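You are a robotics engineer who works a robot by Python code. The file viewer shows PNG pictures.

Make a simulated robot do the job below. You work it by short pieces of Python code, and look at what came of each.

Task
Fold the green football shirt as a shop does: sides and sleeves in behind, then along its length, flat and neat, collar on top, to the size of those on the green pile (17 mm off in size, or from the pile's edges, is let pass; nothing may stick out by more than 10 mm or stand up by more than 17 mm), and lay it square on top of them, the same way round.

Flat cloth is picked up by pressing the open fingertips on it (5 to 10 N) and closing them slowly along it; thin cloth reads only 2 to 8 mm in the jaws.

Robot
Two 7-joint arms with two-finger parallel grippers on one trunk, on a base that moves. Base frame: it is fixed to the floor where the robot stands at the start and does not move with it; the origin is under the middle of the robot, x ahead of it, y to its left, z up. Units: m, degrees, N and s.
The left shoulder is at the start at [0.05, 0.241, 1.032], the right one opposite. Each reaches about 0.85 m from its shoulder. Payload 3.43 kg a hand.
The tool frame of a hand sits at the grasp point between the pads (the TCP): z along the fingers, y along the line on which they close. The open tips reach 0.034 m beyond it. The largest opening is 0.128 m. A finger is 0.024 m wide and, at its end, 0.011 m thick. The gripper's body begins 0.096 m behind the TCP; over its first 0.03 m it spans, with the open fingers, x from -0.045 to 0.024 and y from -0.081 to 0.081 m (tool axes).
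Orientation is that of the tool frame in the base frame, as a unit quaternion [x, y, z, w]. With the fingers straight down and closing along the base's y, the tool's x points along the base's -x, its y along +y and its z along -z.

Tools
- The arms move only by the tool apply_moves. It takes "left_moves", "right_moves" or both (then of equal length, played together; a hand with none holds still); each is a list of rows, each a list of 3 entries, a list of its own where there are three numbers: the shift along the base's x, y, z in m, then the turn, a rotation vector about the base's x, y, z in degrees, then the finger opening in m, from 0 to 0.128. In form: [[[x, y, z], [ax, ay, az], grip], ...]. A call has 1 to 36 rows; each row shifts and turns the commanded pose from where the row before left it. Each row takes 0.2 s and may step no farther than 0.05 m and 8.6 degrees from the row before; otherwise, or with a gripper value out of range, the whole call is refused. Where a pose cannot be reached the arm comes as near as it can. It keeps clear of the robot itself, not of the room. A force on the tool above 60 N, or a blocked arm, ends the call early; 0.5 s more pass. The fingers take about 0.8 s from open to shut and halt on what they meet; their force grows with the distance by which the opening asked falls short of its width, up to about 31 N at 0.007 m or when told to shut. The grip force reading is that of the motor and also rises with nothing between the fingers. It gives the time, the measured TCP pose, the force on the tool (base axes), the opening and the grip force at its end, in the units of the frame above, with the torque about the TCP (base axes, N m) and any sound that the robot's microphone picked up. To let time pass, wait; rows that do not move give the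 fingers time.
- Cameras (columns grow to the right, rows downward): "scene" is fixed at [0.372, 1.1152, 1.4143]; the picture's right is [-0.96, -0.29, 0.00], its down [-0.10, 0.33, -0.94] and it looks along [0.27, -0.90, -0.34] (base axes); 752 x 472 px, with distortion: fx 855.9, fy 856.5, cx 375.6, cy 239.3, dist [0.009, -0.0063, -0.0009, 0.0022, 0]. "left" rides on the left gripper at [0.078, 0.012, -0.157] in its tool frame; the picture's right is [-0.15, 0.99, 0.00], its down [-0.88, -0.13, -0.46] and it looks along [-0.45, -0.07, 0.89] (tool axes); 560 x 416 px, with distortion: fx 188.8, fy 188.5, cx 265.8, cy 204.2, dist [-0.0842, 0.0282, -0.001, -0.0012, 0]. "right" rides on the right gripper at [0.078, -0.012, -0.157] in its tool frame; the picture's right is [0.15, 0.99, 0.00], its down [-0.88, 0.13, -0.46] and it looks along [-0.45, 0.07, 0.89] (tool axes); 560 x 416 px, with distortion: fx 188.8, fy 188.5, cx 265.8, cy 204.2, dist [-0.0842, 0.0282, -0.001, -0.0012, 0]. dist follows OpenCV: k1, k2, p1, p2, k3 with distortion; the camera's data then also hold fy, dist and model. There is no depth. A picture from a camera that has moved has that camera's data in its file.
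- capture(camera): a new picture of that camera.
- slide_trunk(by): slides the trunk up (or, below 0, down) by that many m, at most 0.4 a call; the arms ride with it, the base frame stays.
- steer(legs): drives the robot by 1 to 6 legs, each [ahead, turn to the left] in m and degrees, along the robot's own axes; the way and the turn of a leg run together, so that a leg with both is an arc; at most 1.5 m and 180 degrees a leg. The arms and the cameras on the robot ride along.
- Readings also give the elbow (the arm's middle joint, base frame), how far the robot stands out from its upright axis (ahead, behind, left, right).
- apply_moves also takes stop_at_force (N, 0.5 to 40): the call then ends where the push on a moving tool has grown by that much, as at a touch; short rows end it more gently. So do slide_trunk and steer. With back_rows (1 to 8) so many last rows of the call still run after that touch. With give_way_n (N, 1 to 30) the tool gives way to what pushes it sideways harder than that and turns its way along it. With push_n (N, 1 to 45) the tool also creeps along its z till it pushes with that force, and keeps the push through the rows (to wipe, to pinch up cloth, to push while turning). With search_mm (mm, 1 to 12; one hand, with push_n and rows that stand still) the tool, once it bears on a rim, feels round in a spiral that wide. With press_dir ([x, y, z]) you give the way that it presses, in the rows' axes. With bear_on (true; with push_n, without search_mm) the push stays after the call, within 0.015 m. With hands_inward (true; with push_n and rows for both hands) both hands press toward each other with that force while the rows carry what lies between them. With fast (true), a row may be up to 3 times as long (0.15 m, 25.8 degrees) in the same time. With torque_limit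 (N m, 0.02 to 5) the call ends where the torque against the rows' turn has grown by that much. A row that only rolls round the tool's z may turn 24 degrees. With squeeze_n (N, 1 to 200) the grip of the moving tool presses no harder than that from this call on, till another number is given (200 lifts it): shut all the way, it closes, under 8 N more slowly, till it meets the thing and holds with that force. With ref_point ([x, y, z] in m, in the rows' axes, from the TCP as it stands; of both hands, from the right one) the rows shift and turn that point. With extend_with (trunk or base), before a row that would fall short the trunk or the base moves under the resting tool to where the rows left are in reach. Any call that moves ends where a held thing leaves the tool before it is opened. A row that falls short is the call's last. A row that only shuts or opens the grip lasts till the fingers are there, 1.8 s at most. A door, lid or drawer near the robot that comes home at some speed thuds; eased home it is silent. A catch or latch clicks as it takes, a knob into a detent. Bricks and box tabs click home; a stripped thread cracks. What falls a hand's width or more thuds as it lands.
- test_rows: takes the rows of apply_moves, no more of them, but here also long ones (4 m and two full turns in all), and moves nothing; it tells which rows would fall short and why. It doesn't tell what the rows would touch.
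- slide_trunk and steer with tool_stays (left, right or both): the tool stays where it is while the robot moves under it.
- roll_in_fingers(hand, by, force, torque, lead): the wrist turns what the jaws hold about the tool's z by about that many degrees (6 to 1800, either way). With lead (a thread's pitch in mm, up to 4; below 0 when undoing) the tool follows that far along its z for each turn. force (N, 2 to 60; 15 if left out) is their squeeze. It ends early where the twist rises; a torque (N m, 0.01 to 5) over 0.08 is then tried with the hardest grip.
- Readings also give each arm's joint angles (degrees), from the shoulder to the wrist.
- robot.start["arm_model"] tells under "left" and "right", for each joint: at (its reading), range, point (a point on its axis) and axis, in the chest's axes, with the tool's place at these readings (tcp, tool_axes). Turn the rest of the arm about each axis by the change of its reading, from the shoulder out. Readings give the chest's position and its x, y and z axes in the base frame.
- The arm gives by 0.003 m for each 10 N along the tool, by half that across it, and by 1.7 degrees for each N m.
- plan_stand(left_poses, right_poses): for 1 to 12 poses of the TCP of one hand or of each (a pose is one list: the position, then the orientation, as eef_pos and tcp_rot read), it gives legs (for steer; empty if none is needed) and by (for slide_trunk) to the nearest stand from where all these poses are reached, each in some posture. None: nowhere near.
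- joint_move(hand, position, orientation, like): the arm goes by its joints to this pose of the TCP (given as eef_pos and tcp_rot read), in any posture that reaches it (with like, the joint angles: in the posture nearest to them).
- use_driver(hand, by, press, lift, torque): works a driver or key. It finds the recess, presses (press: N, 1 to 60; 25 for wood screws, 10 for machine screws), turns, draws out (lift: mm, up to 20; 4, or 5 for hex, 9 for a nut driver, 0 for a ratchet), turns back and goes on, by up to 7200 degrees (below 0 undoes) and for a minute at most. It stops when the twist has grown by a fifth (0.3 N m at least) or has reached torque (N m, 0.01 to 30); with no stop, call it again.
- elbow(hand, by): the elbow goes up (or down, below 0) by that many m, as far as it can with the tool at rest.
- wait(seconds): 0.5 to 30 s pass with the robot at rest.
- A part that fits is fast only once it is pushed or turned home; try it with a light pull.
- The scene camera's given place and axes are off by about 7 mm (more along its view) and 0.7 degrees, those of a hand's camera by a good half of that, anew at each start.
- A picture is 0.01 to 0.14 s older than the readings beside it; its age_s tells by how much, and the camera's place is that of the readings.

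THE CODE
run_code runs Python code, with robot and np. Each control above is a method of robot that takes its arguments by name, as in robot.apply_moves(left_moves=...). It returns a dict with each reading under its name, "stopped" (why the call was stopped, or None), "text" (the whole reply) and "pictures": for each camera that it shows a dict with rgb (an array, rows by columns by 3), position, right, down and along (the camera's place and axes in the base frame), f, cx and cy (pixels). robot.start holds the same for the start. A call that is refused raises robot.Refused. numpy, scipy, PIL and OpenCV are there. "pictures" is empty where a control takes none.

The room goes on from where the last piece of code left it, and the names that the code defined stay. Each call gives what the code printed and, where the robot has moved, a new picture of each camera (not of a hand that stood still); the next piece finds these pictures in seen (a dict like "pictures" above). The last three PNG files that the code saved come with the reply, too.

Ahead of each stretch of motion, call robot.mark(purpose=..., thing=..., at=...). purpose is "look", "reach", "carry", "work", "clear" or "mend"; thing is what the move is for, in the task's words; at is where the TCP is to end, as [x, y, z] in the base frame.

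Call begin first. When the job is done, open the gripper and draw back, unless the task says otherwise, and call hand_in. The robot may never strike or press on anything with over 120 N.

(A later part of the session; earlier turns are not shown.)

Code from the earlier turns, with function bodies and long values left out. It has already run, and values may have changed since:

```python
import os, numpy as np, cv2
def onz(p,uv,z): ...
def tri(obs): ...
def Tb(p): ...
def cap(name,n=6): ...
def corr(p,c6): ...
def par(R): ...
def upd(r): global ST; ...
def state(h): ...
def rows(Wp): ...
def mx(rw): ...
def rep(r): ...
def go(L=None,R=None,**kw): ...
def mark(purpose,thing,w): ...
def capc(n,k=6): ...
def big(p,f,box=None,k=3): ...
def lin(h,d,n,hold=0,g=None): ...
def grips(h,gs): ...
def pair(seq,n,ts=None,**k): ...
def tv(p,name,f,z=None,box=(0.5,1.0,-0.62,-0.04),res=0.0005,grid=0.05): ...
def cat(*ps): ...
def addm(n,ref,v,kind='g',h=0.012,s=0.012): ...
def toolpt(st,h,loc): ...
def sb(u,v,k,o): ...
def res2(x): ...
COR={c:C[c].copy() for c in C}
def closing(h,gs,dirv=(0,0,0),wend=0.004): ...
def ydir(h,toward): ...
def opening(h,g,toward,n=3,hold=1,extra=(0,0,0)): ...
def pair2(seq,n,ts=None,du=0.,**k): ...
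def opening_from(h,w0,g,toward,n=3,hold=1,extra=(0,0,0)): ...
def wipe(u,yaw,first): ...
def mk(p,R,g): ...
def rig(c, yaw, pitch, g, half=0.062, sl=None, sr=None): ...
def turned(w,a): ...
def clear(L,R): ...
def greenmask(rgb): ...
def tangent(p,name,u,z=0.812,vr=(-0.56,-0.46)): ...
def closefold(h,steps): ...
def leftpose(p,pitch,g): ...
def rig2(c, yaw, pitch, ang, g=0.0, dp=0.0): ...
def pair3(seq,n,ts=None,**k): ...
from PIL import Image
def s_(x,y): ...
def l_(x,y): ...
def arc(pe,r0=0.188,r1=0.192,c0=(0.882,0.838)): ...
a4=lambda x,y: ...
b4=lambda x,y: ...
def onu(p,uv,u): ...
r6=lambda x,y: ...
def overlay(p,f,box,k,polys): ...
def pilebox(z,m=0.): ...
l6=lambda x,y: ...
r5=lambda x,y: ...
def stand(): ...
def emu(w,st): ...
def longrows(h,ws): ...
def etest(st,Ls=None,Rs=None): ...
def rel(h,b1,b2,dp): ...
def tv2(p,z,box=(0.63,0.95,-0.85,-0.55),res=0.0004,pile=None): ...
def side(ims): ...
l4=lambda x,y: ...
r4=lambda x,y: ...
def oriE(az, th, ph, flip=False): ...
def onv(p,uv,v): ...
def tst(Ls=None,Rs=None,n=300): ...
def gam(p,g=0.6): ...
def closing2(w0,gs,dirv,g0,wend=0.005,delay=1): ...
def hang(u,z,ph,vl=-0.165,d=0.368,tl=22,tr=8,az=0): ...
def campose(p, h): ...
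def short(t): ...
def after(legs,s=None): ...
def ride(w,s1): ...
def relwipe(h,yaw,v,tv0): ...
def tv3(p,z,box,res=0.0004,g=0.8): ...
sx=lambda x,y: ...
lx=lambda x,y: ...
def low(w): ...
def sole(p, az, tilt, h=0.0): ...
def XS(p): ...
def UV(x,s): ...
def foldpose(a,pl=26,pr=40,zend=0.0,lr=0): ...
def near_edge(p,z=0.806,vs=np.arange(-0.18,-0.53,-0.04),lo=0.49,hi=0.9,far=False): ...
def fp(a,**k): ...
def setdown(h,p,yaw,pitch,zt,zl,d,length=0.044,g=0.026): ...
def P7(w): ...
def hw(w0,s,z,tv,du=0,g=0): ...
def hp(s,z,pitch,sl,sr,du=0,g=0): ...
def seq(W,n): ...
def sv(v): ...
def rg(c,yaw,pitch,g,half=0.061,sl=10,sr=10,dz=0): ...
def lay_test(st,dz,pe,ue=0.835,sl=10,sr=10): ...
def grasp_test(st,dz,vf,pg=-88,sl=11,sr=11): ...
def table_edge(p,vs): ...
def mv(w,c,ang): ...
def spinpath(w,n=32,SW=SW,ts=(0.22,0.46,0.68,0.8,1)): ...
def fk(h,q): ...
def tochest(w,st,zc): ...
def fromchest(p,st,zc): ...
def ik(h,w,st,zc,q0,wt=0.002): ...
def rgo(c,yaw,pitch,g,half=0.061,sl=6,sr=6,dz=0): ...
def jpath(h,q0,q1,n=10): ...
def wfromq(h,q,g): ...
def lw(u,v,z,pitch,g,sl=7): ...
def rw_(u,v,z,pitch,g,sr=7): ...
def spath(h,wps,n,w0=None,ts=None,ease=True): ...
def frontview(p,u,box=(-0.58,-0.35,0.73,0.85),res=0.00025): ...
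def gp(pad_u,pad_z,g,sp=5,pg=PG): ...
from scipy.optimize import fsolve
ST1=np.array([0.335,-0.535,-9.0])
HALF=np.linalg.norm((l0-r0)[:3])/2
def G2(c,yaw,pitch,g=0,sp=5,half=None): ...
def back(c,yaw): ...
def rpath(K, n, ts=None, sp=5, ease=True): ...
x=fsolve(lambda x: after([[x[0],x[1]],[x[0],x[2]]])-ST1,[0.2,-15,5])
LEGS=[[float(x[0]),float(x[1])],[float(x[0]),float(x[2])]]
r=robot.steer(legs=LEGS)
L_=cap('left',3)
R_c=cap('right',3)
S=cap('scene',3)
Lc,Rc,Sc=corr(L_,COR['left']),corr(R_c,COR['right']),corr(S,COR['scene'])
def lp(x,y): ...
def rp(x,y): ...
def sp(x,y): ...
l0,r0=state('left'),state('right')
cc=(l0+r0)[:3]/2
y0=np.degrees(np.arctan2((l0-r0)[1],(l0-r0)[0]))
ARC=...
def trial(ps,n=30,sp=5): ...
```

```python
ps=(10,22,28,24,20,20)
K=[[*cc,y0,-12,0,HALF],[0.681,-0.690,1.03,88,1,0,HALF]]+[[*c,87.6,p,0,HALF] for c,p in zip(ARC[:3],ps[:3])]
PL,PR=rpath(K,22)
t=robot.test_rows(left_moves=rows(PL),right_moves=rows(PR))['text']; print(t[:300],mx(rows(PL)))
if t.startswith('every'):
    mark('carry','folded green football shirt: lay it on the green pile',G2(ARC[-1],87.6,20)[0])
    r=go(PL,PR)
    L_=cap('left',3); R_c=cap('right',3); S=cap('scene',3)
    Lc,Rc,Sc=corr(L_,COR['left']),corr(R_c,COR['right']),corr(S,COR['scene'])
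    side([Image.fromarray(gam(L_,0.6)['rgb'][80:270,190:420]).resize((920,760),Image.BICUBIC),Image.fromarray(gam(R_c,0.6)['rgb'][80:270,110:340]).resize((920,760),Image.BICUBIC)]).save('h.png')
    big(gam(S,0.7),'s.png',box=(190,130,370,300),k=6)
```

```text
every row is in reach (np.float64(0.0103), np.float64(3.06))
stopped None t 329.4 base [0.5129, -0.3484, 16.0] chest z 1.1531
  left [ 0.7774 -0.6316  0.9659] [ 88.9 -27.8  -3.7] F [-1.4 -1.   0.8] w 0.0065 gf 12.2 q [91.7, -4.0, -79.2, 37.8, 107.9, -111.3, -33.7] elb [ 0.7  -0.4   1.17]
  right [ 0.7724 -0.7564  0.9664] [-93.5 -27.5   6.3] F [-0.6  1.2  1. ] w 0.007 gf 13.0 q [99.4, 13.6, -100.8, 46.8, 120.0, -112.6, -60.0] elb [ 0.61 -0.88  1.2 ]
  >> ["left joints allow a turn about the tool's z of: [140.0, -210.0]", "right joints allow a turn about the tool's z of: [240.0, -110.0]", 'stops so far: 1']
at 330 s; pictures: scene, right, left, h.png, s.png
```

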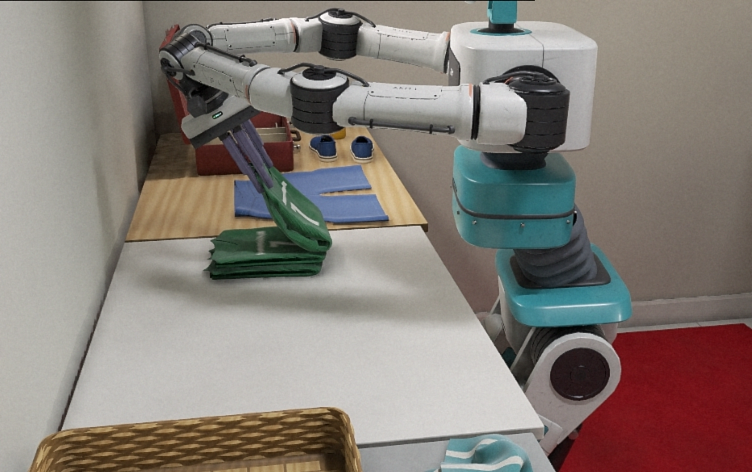

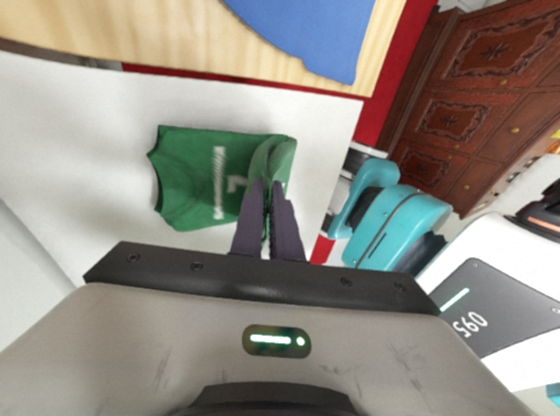

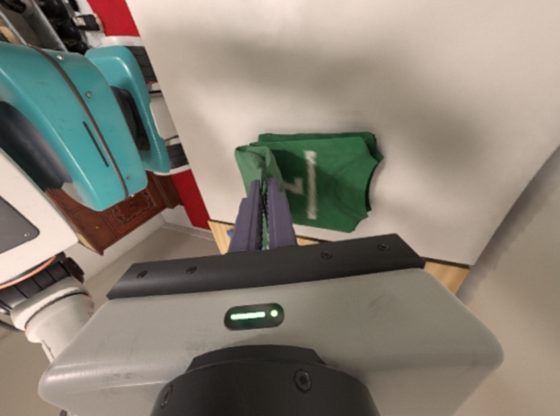

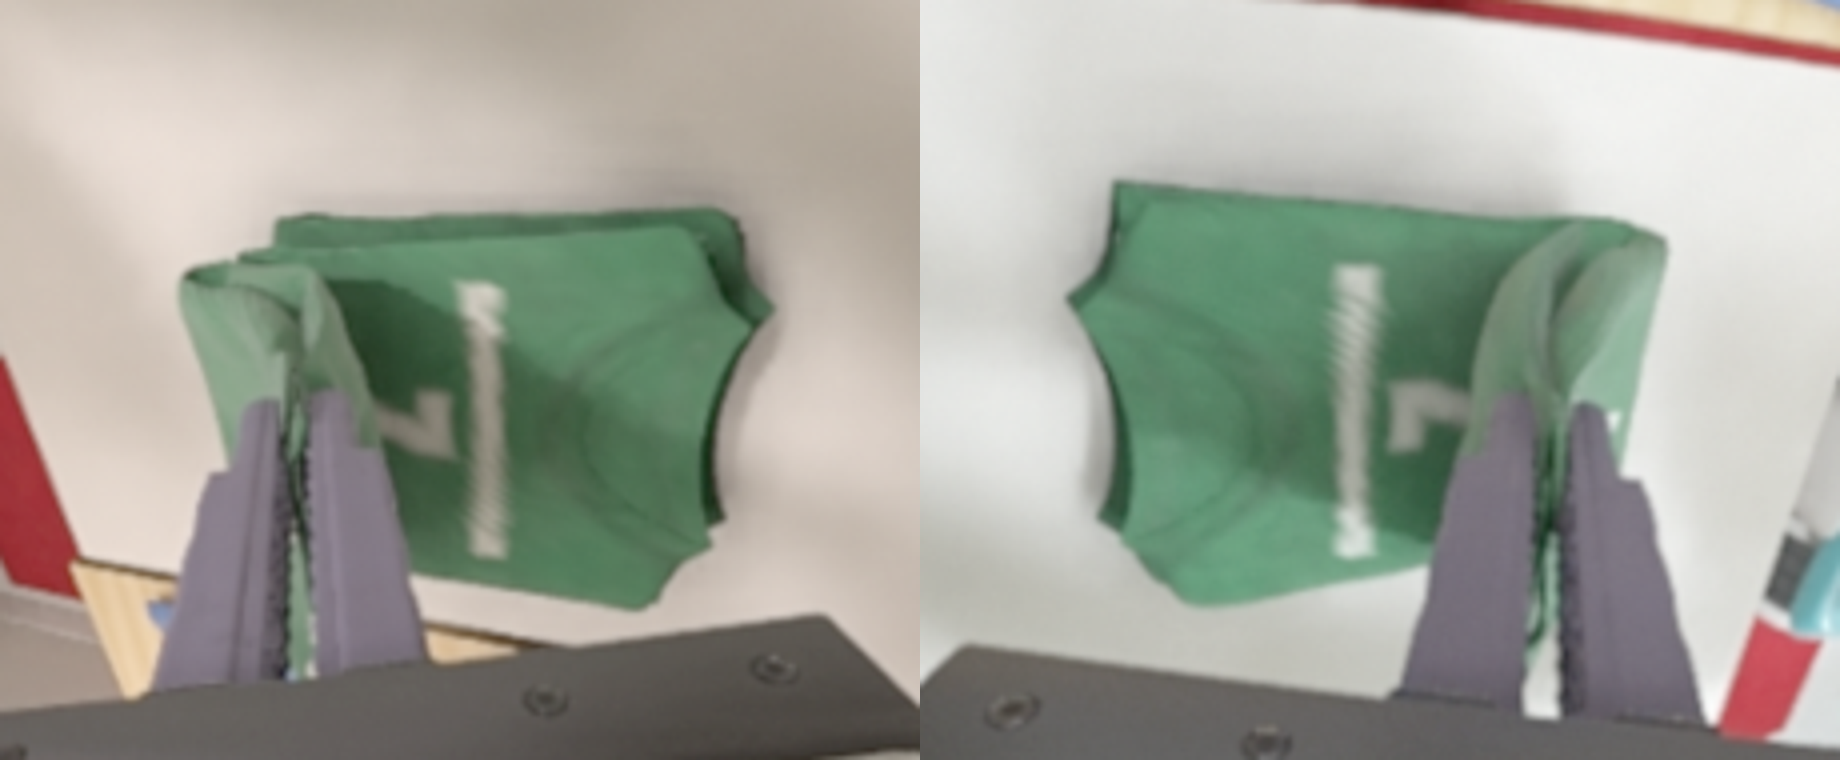

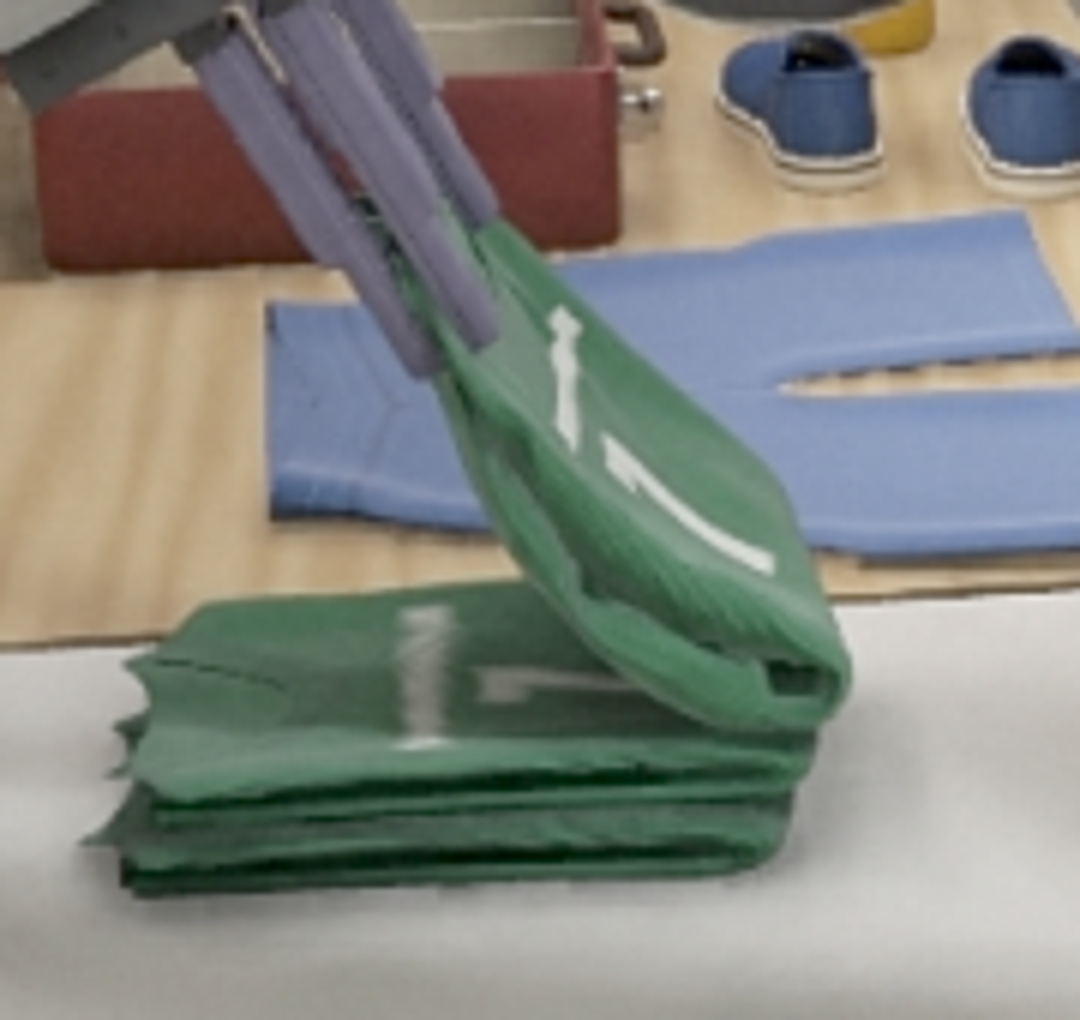

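```python
print(onv(Sc,(190+850/6-.4,130+680/6-.4),-0.62),onv(Sc,(190+815/6-.4,130+745/6-.4),-0.615))
K=[[*ARC[2],87.6,28,0,HALF]]+[[*c,87.8,p,0,HALF] for c,p in zip([(0.813,-0.6955,0.927),(0.831,-0.6965,0.891),(0.837,-0.697,0.872)],(24,20,19))]
PL,PR=rpath(K,16)
t=robot.test_rows(left_moves=rows(PL),right_moves=rows(PR))['text']; print(t[:300],mx(rows(PL)))
if t.startswith('every'):
    mark('carry','folded green football shirt: lay it on the green pile',PL[-1])
    r=go(PL,PR)
    L_=cap('left',3); R_c=cap('right',3); S=cap('scene',3)
    Lc,Rc,Sc=corr(L_,COR['left']),corr(R_c,COR['right']),corr(S,COR['scene'])
    side([Image.fromarray(gam(L_,0.6)['rgb'][80:270,140:370]).resize((920,760),Image.BICUBIC),Image.fromarray(gam(R_c,0.6)['rgb'][80:270,160:390]).resize((920,760),Image.BICUBIC)]).save('h.png')
    big(gam(S,0.7),'s.png',box=(180,170,350,300),k=7)
    side([tv2(gam(Lc,0.7),0.848,pile=pilebox(0)),tv2(gam(Rc,0.7),0.848,pile=pilebox(0))]).save('t.png')
```

```text
[ 0.665 -0.62   0.855] [ 0.677 -0.615  0.837]
every row is in reach (np.float64(0.0087), np.float64(0.95))
stopped None t 334.2 base [0.5129, -0.3484, 16.0] chest z 1.1531
  left [ 0.8381 -0.6345  0.8724] [ 88.5 -18.8  -4.1] F [-0.6  0.1  1. ] w 0.0065 gf 12.1 q [86.2, -11.4, -83.3, 20.0, 97.2, -100.4, -49.4] elb [ 0.69 -0.43  1.14]
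  right [ 0.8341 -0.7598  0.8727] [-92.8 -18.9   5.8] F [-0.4  0.6  1.1] w 0.007 gf 13.3 q [90.4, 5.8, -101.2, 30.7, 110.3, -101.5, -71.8] elb [ 0.63 -0.84  1.15]
  >> ["left joints allow a turn about the tool's z of: [120.0, -220.0]", "right joints allow a turn about the tool's z of: [250.0, -100.0]", 'stops so far: 1']
at 335 s; pictures: scene, right, left, h.png, s.png, t.png
```

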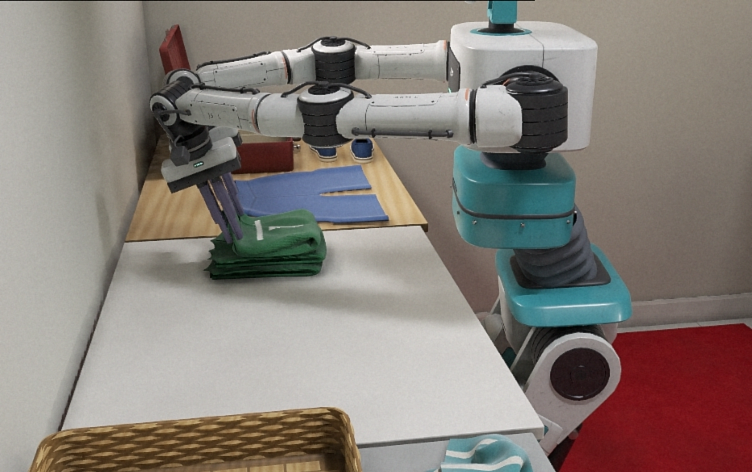

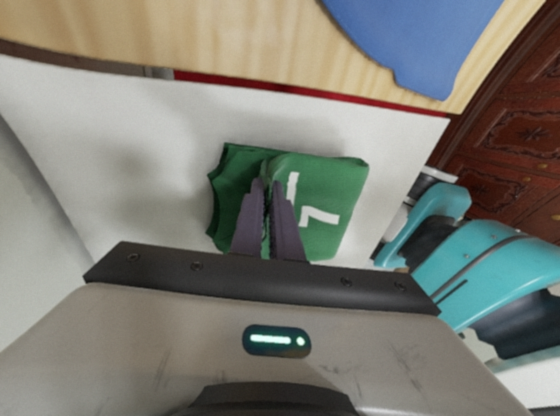

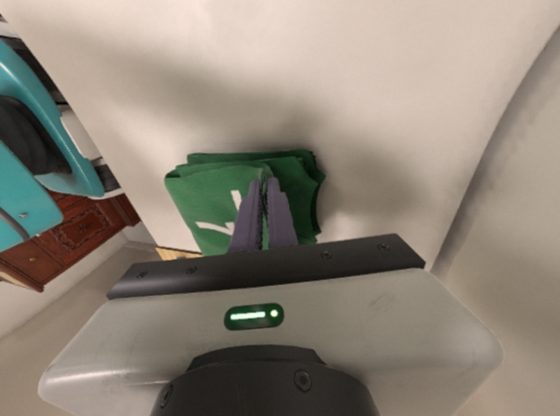

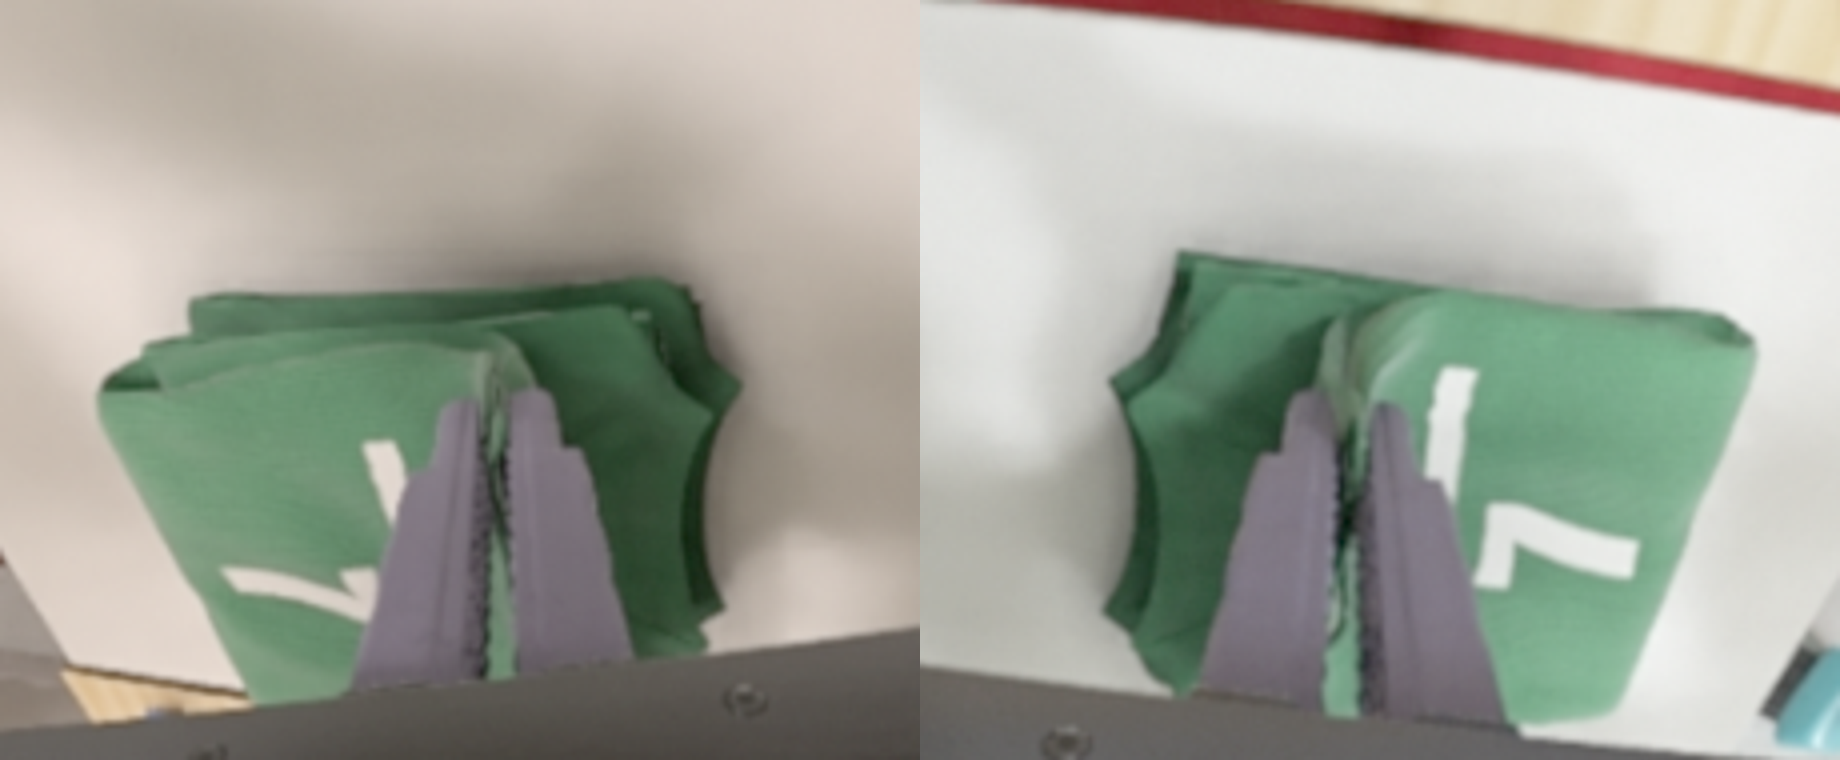

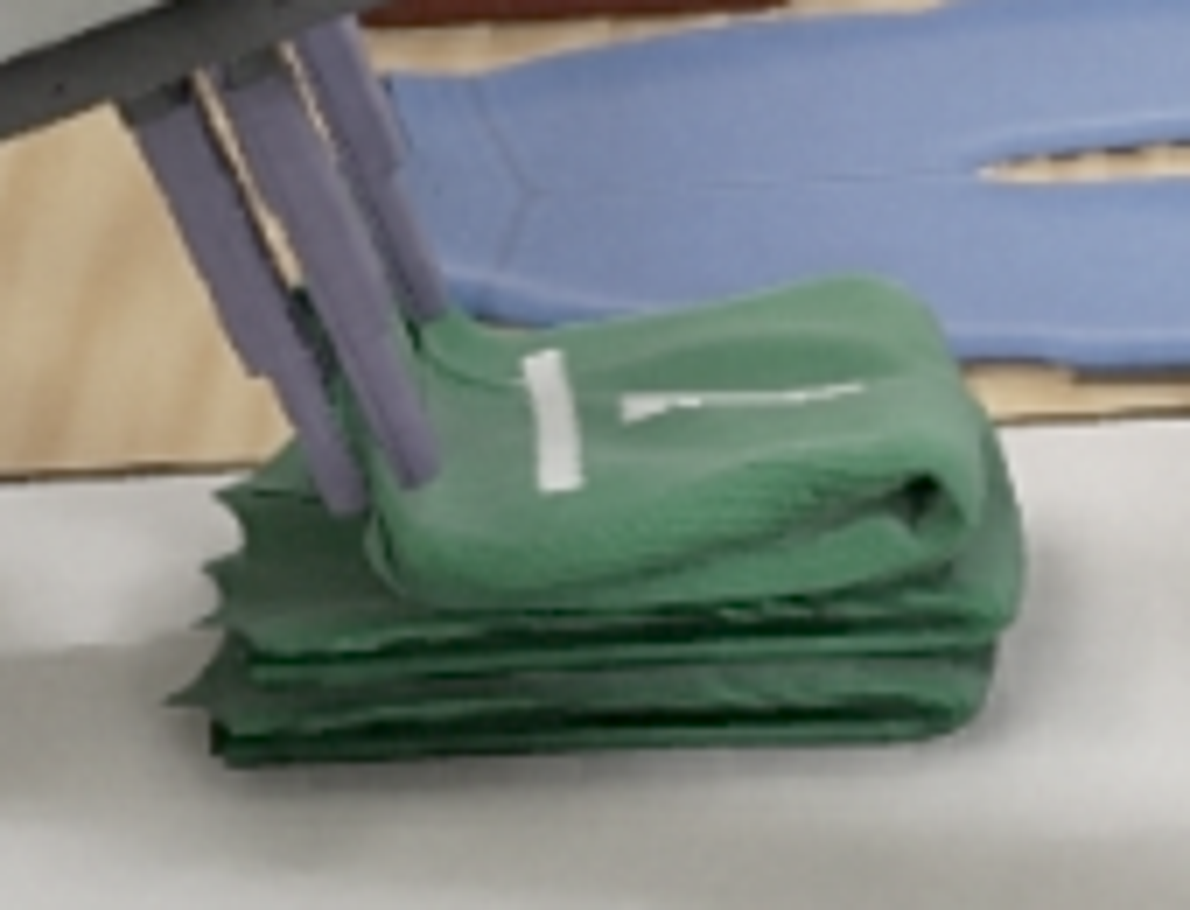

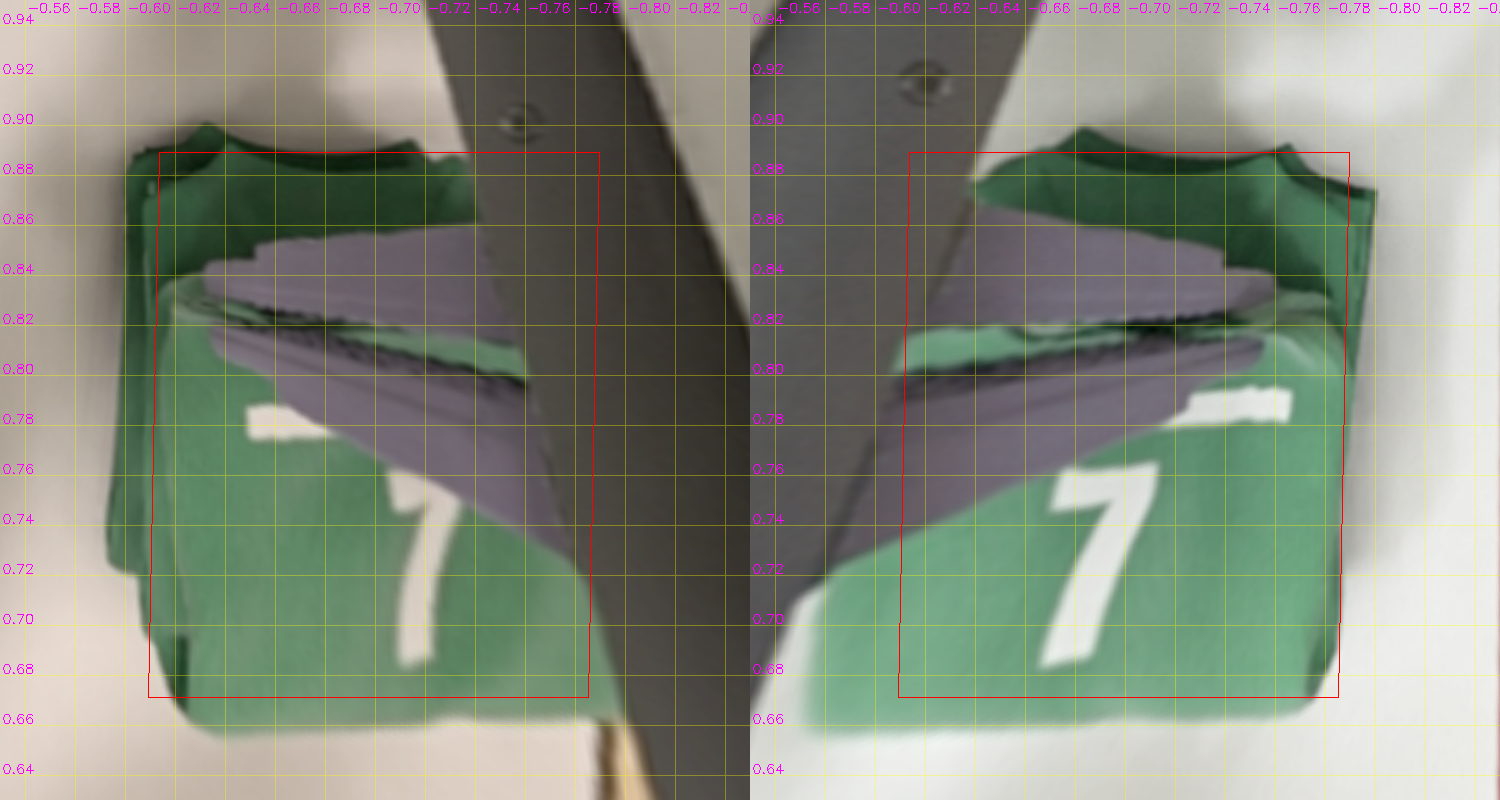

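```python
l0,r0=state('left'),state('right'); cc=(l0+r0)[:3]/2
near=np.array([cc[0]-0.0033,cc[1],cc[2]+0.0011])
def relpose(g,p,dn=(0,0,0)):
    y=np.array([np.cos(np.radians(p)),0,-np.sin(np.radians(p))])
    return G2(near+np.array(dn)+y*g/2,87.8,p,g)
gsq=[0.018,0.030,0.042,0.054,0.066,0.076,0.076,0.076,0.076]; gp_=[0.007,0.016,0.028,0.040,0.052,0.064,0.074,0.076,0.076]; pp=[19,17,15,12.5,10,8,6.5,6,6]
A=[relpose(g,p,(0,0,-0.002*min(1,i/4))) for i,(g,p) in enumerate(zip(gp_,pp))]
PL=np.array([relpose(0.007,19)[0]]+[a[0] for a in A]); PR=np.array([relpose(0.007,19)[1]]+[a[1] for a in A]); PL[1:,6]=gsq; PR[1:,6]=gsq
t=robot.test_rows(left_moves=rows(PL),right_moves=rows(PR))['text']; print(t[:300],mx(rows(PL)))
if t.startswith('every'):
    mark('clear','folded green football shirt',PL[-1])
    r=go(PL,PR)
    L_=cap('left',3); R_c=cap('right',3); S=cap('scene',3)
    Lc,Rc,Sc=corr(L_,COR['left']),corr(R_c,COR['right']),corr(S,COR['scene'])
    side([Image.fromarray(gam(L_,0.55)['rgb'][100:270,130:330]).resize((900,765),Image.BICUBIC),Image.fromarray(gam(R_c,0.55)['rgb'][100:270,200:400]).resize((900,765),Image.BICUBIC)]).save('h.png')
    big(gam(S,0.7),'s.png',box=(180,170,350,300),k=7)
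```

```text
every row is in reach (np.float64(0.005), np.float64(2.5))
stopped None t 340.1 base [0.5129, -0.3484, 16.0] chest z 1.1529
  left [ 0.8729 -0.6351  0.8674] [88.1 -5.8 -4.5] F [-1.1  0.3  0.9] w 0.0757 gf 0.0 q [87.0, -2.3, -87.1, 40.7, 93.1, -89.8, -39.5] elb [ 0.7  -0.39  1.14]
  right [ 0.8694 -0.7599  0.8675] [-92.3  -5.8   5.1] F [-1.5  1.1  0.2] w 0.0759 gf 0.0 q [94.4, 13.6, -105.4, 48.1, 109.9, -85.6, -64.9] elb [ 0.62 -0.89  1.17]
  >> ["left joints allow a turn about the tool's z of: [130.0, -210.0]", "right joints allow a turn about the tool's z of: [240.0, -100.0]", 'stops so far: 1']
at 340 s; pictures: scene, right, left, h.png, s.png
```

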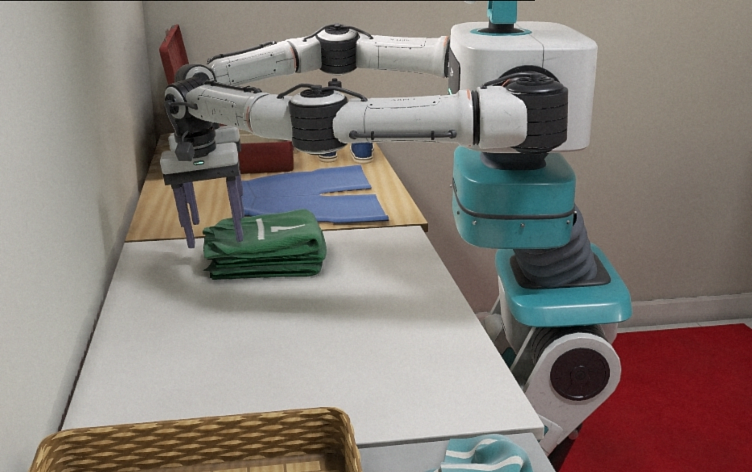

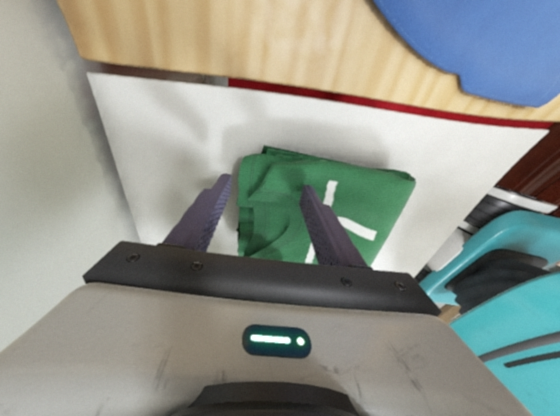

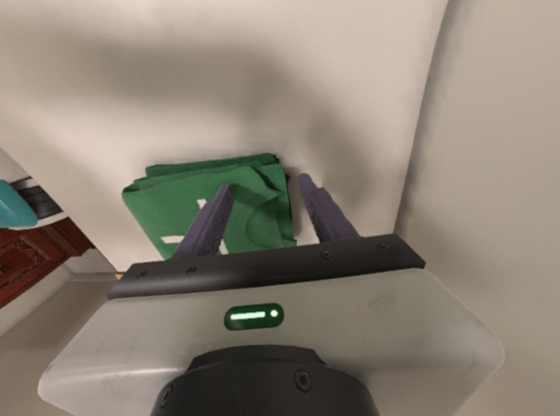

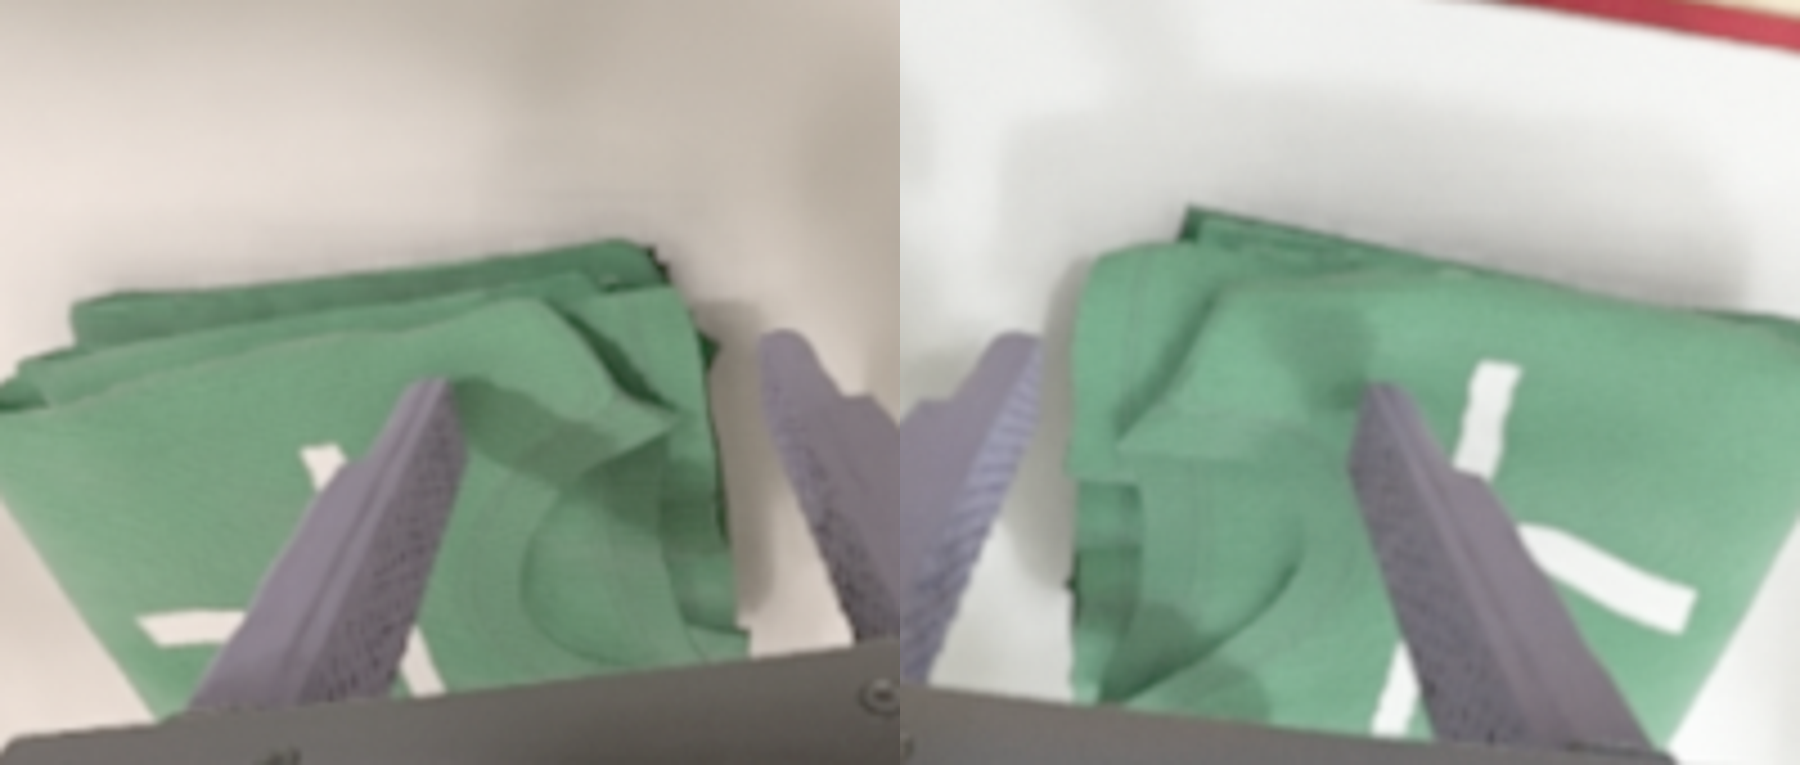

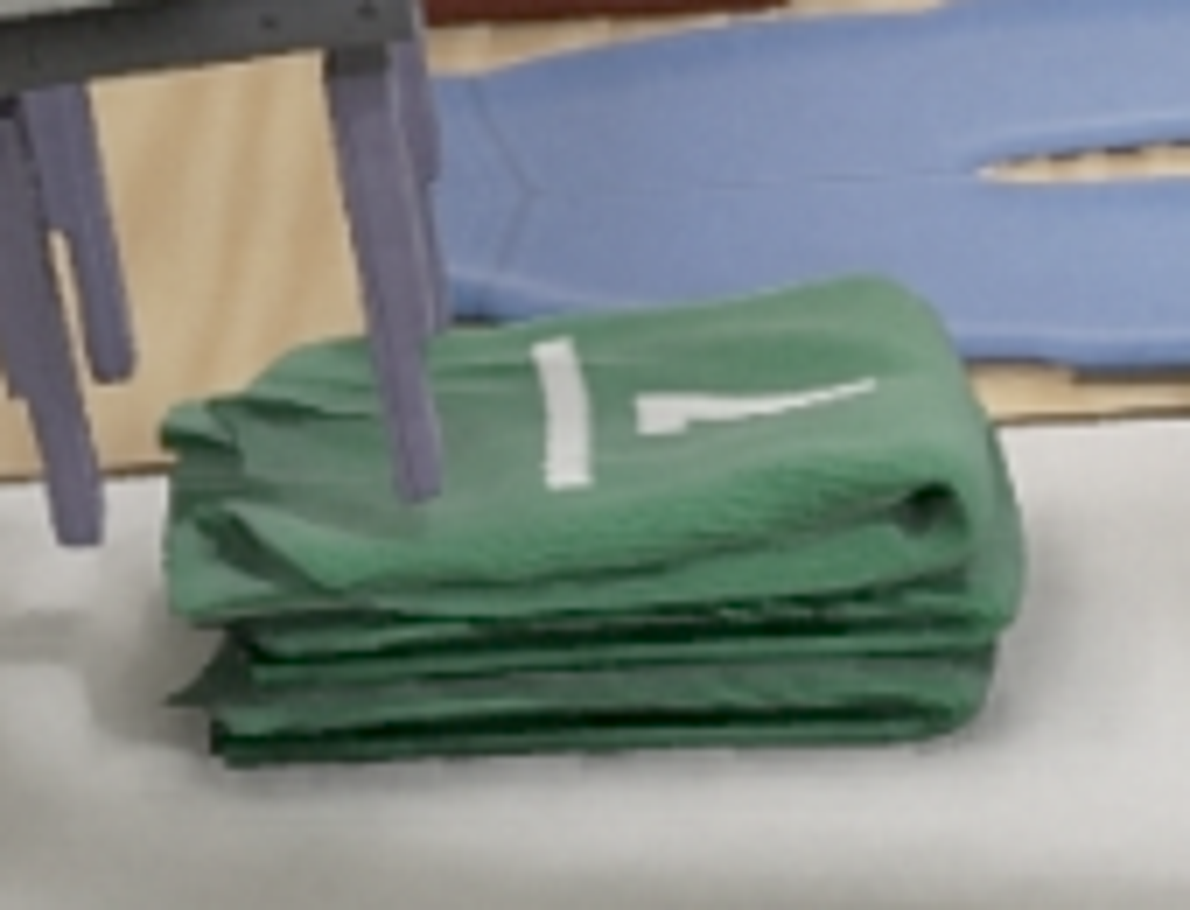

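```python
L_=cap('left',8); R_c=cap('right',8); S=cap('scene',8)
Lc,Rc,Sc=corr(L_,COR['left']),corr(R_c,COR['right']),corr(S,COR['scene'])
S60,L60,R60=Sc,Lc,Rc
def lp(x,y): return (130+x/4.5-0.39,100+y/4.5-0.39)
def rp(x,y): return (200+(x-900)/4.5-0.39,100+y/4.5-0.39)
def sp(x,y): return (180+x/7-0.43,170+y/7-0.43)
for nm,obs in [('neck L',[(Lc,lp(676,413)),(Sc,sp(208,505))]),('neck R',[(Rc,rp(1118,447)),(Sc,sp(205,403))]),('sh L',[(Lc,lp(535,299)),(Sc,sp(328,590))]),('sh R',[(Rc,rp(1222,290)),(Sc,sp(295,350))]),('hem L',[(Lc,lp(678,288)),(Sc,sp(174,612))]),('hem R',[(Rc,rp(1090,272)),(Sc,sp(166,408))]),('flap R end',[(Lc,lp(750,631)),(Rc,rp(1066,478))]),('bar L far',[(Lc,lp(336,445)),(Sc,sp(548,488))]),('bar R far',[(Rc,rp(1482,362)),(Sc,sp(533,345))]),('7 foot a',[(Lc,lp(136,617)),(Rc,rp(1683,634)),(Sc,sp(872,388))])]:
    X,e=tri(obs); print(nm,np.round(Tb(X),4),e)
for nm,px,v in [('nose L',sp(975,520),-0.617),('loop top L',sp(915,450),-0.625),('loop bottom',sp(940,570),-0.617),('loop top R',sp(865,273),-0.775),('mid top R',sp(560,322),-0.775),('mid L',sp(560,530),-0.625)]: print(nm,onv(Sc,px,v))
side([tv2(gam(Lc,0.6),0.848,pile=pilebox(0)),tv2(gam(Rc,0.6),0.848,pile=pilebox(0))]).save('t.png')
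```

```text
neck L [ 0.8865 -0.6437  0.8626] [array([-1.1,  0.3]), array([-0.7,  0.2])]
neck R [ 0.8873 -0.7384  0.8577] [array([-0.9, -0. ]), array([ 0.6, -0. ])]
sh L [ 0.8553 -0.6125  0.8493] [array([-0.,  0.]), array([-0.,  0.])]
sh R [ 0.8642 -0.7829  0.8564] [array([-0.1, -0. ]), array([ 0.1, -0. ])]
hem L [ 0.8932 -0.6167  0.8444] [array([ 1.2, -0.3]), array([ 0.8, -0.2])]
hem R [ 0.8983 -0.7797  0.8423] [array([-2.5, -0. ]), array([ 1.4, -0.1])]
flap R end [ 0.8993 -0.727   0.8563] [array([ 0.1, -0. ]), array([0.1, 0. ])]
bar L far [ 0.7966 -0.639   0.8647] [array([ 0.9, -0.6]), array([ 0.5, -0.5])]
bar R far [ 0.7968 -0.7701  0.859 ] [array([-1.2, -0.1]), array([ 0.6, -0.3])]
7 foot a [ 0.7079 -0.6885  0.8706] [array([-0.1, -0.5]), array([-1.1, -0.6]), array([ 0.5, -0.9])]
nose L [ 0.688 -0.617  0.856]
loop top L [ 0.703 -0.625  0.874]
loop bottom [ 0.698 -0.617  0.843]
loop top R [ 0.704 -0.775  0.873]
mid top R [ 0.79  -0.775  0.863]
mid L [ 0.795 -0.625  0.857]
at 340 s; pictures: t.png
```

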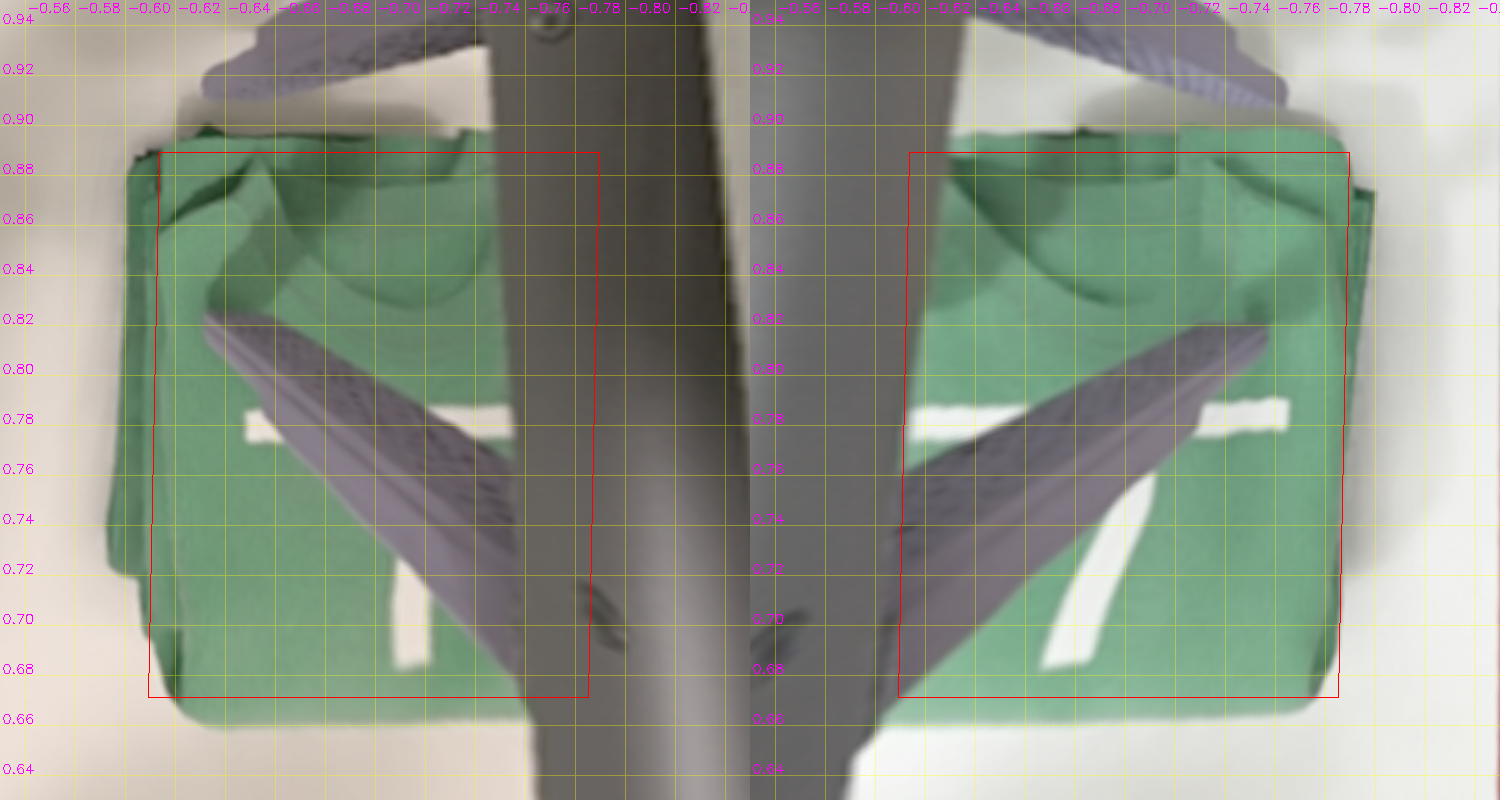

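```python
def nearpose(u,z,p,g,v=-0.6975,yaw=88.7,sp=2,half=None):
    y=np.array([np.cos(np.radians(p)),0,-np.sin(np.radians(p))])
    return G2(np.array([u,v,z])+y*g/2,yaw,p,g,sp,half)
A=[nearpose(0.832,0.862,1,0.076,yaw=88.2,sp=3),nearpose(0.832,0.852,-3,0.076)]
PL=spath('left',[a[0] for a in A],7,ts=[0.5,1]); PR=spath('right',[a[1] for a in A],7,ts=[0.5,1])
PL=np.vstack([PL,PL[-1:],PL[-1:]]); PR=np.vstack([PR,PR[-1:],PR[-1:]])
t=robot.test_rows(left_moves=rows(PL),right_moves=rows(PR))['text']; print(t[:300],clear(PL,PR))
mark('mend','green football shirt: draw the collar half over the hem',PL[-1])
r=go(PL,PR)
S0_=corr(cap('scene',6),COR['scene'])
r=go(lin('left',[0.010,-0.0002,0],5,hold=1),lin('right',[0.010,-0.0002,0],5,hold=1))
L_=cap('left',4); R_c=cap('right',4); S=cap('scene',6)
Lc,Rc,Sc=corr(L_,COR['left']),corr(R_c,COR['right']),corr(S,COR['scene'])
def crop(p,box=(185,195,340,285),k=7,g=0.7): return Image.fromarray(gam(p,g)['rgb'][box[1]:box[3],box[0]:box[2]]).resize(((box[2]-box[0])*k,(box[3]-box[1])*k),Image.BICUBIC)
def stack(ims):
    W_=Image.new('RGB',(max(i.width for i in ims),sum(i.height for i in ims))); y=0
    for i in ims: W_.paste(i,(0,y)); y+=i.height
    return W_
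stack([crop(S0_),crop(Sc)]).save('s.png')
side([tv2(gam(Lc,0.6),0.85,pile=pilebox(0)),tv2(gam(Rc,0.6),0.85,pile=pilebox(0))]).save('t.png')
```

```text
every row is in reach 0.04058072730260736
stopped None t 342.0 base [0.5129, -0.3484, 16.0] chest z 1.1517
  left [ 0.8718 -0.6341  0.8548] [88.6  3.  -2.2] F [-0.1 -0.6  3.3] w 0.0757 gf 0.1 q [88.3, 2.3, -92.8, 56.6, 88.4, -83.4, -27.3] elb [ 0.71 -0.36  1.14]
  right [ 0.8684 -0.7599  0.8547] [-91.3   3.    2.4] F [-1.1  0.6  3.4] w 0.0762 gf 0.3 q [96.5, 20.8, -107.5, 66.6, 102.1, -74.8, -54.6] elb [ 0.6  -0.92  1.18]
  >> ["left joints allow a turn about the tool's z of: [140.0, -200.0]", "right joints allow a turn about the tool's z of: [230.0, -110.0]", 'stops so far: 1']
stopped None t 343.4 base [0.5129, -0.3484, 16.0] chest z 1.1517
  left [ 0.881  -0.6345  0.8543] [88.6  2.8 -2.2] F [-2.3 -0.4  1.6] w 0.0757 gf 0.3 q [88.1, 0.9, -92.5, 52.6, 88.5, -83.6, -29.9] elb [ 0.71 -0.37  1.14]
  right [ 0.8776 -0.76    0.8544] [-91.1   2.9   2.3] F [-0.7 -0.   1.9] w 0.0762 gf 0.6 q [95.7, 19.0, -107.0, 62.6, 102.4, -75.6, -56.7] elb [ 0.6  -0.91  1.18]
  >> ["left joints allow a turn about the tool's z of: [140.0, -200.0]", "right joints allow a turn about the tool's z of: [230.0, -110.0]", 'stops so far: 1']
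at 345 s; pictures: scene, right, left, s.png, t.png
```

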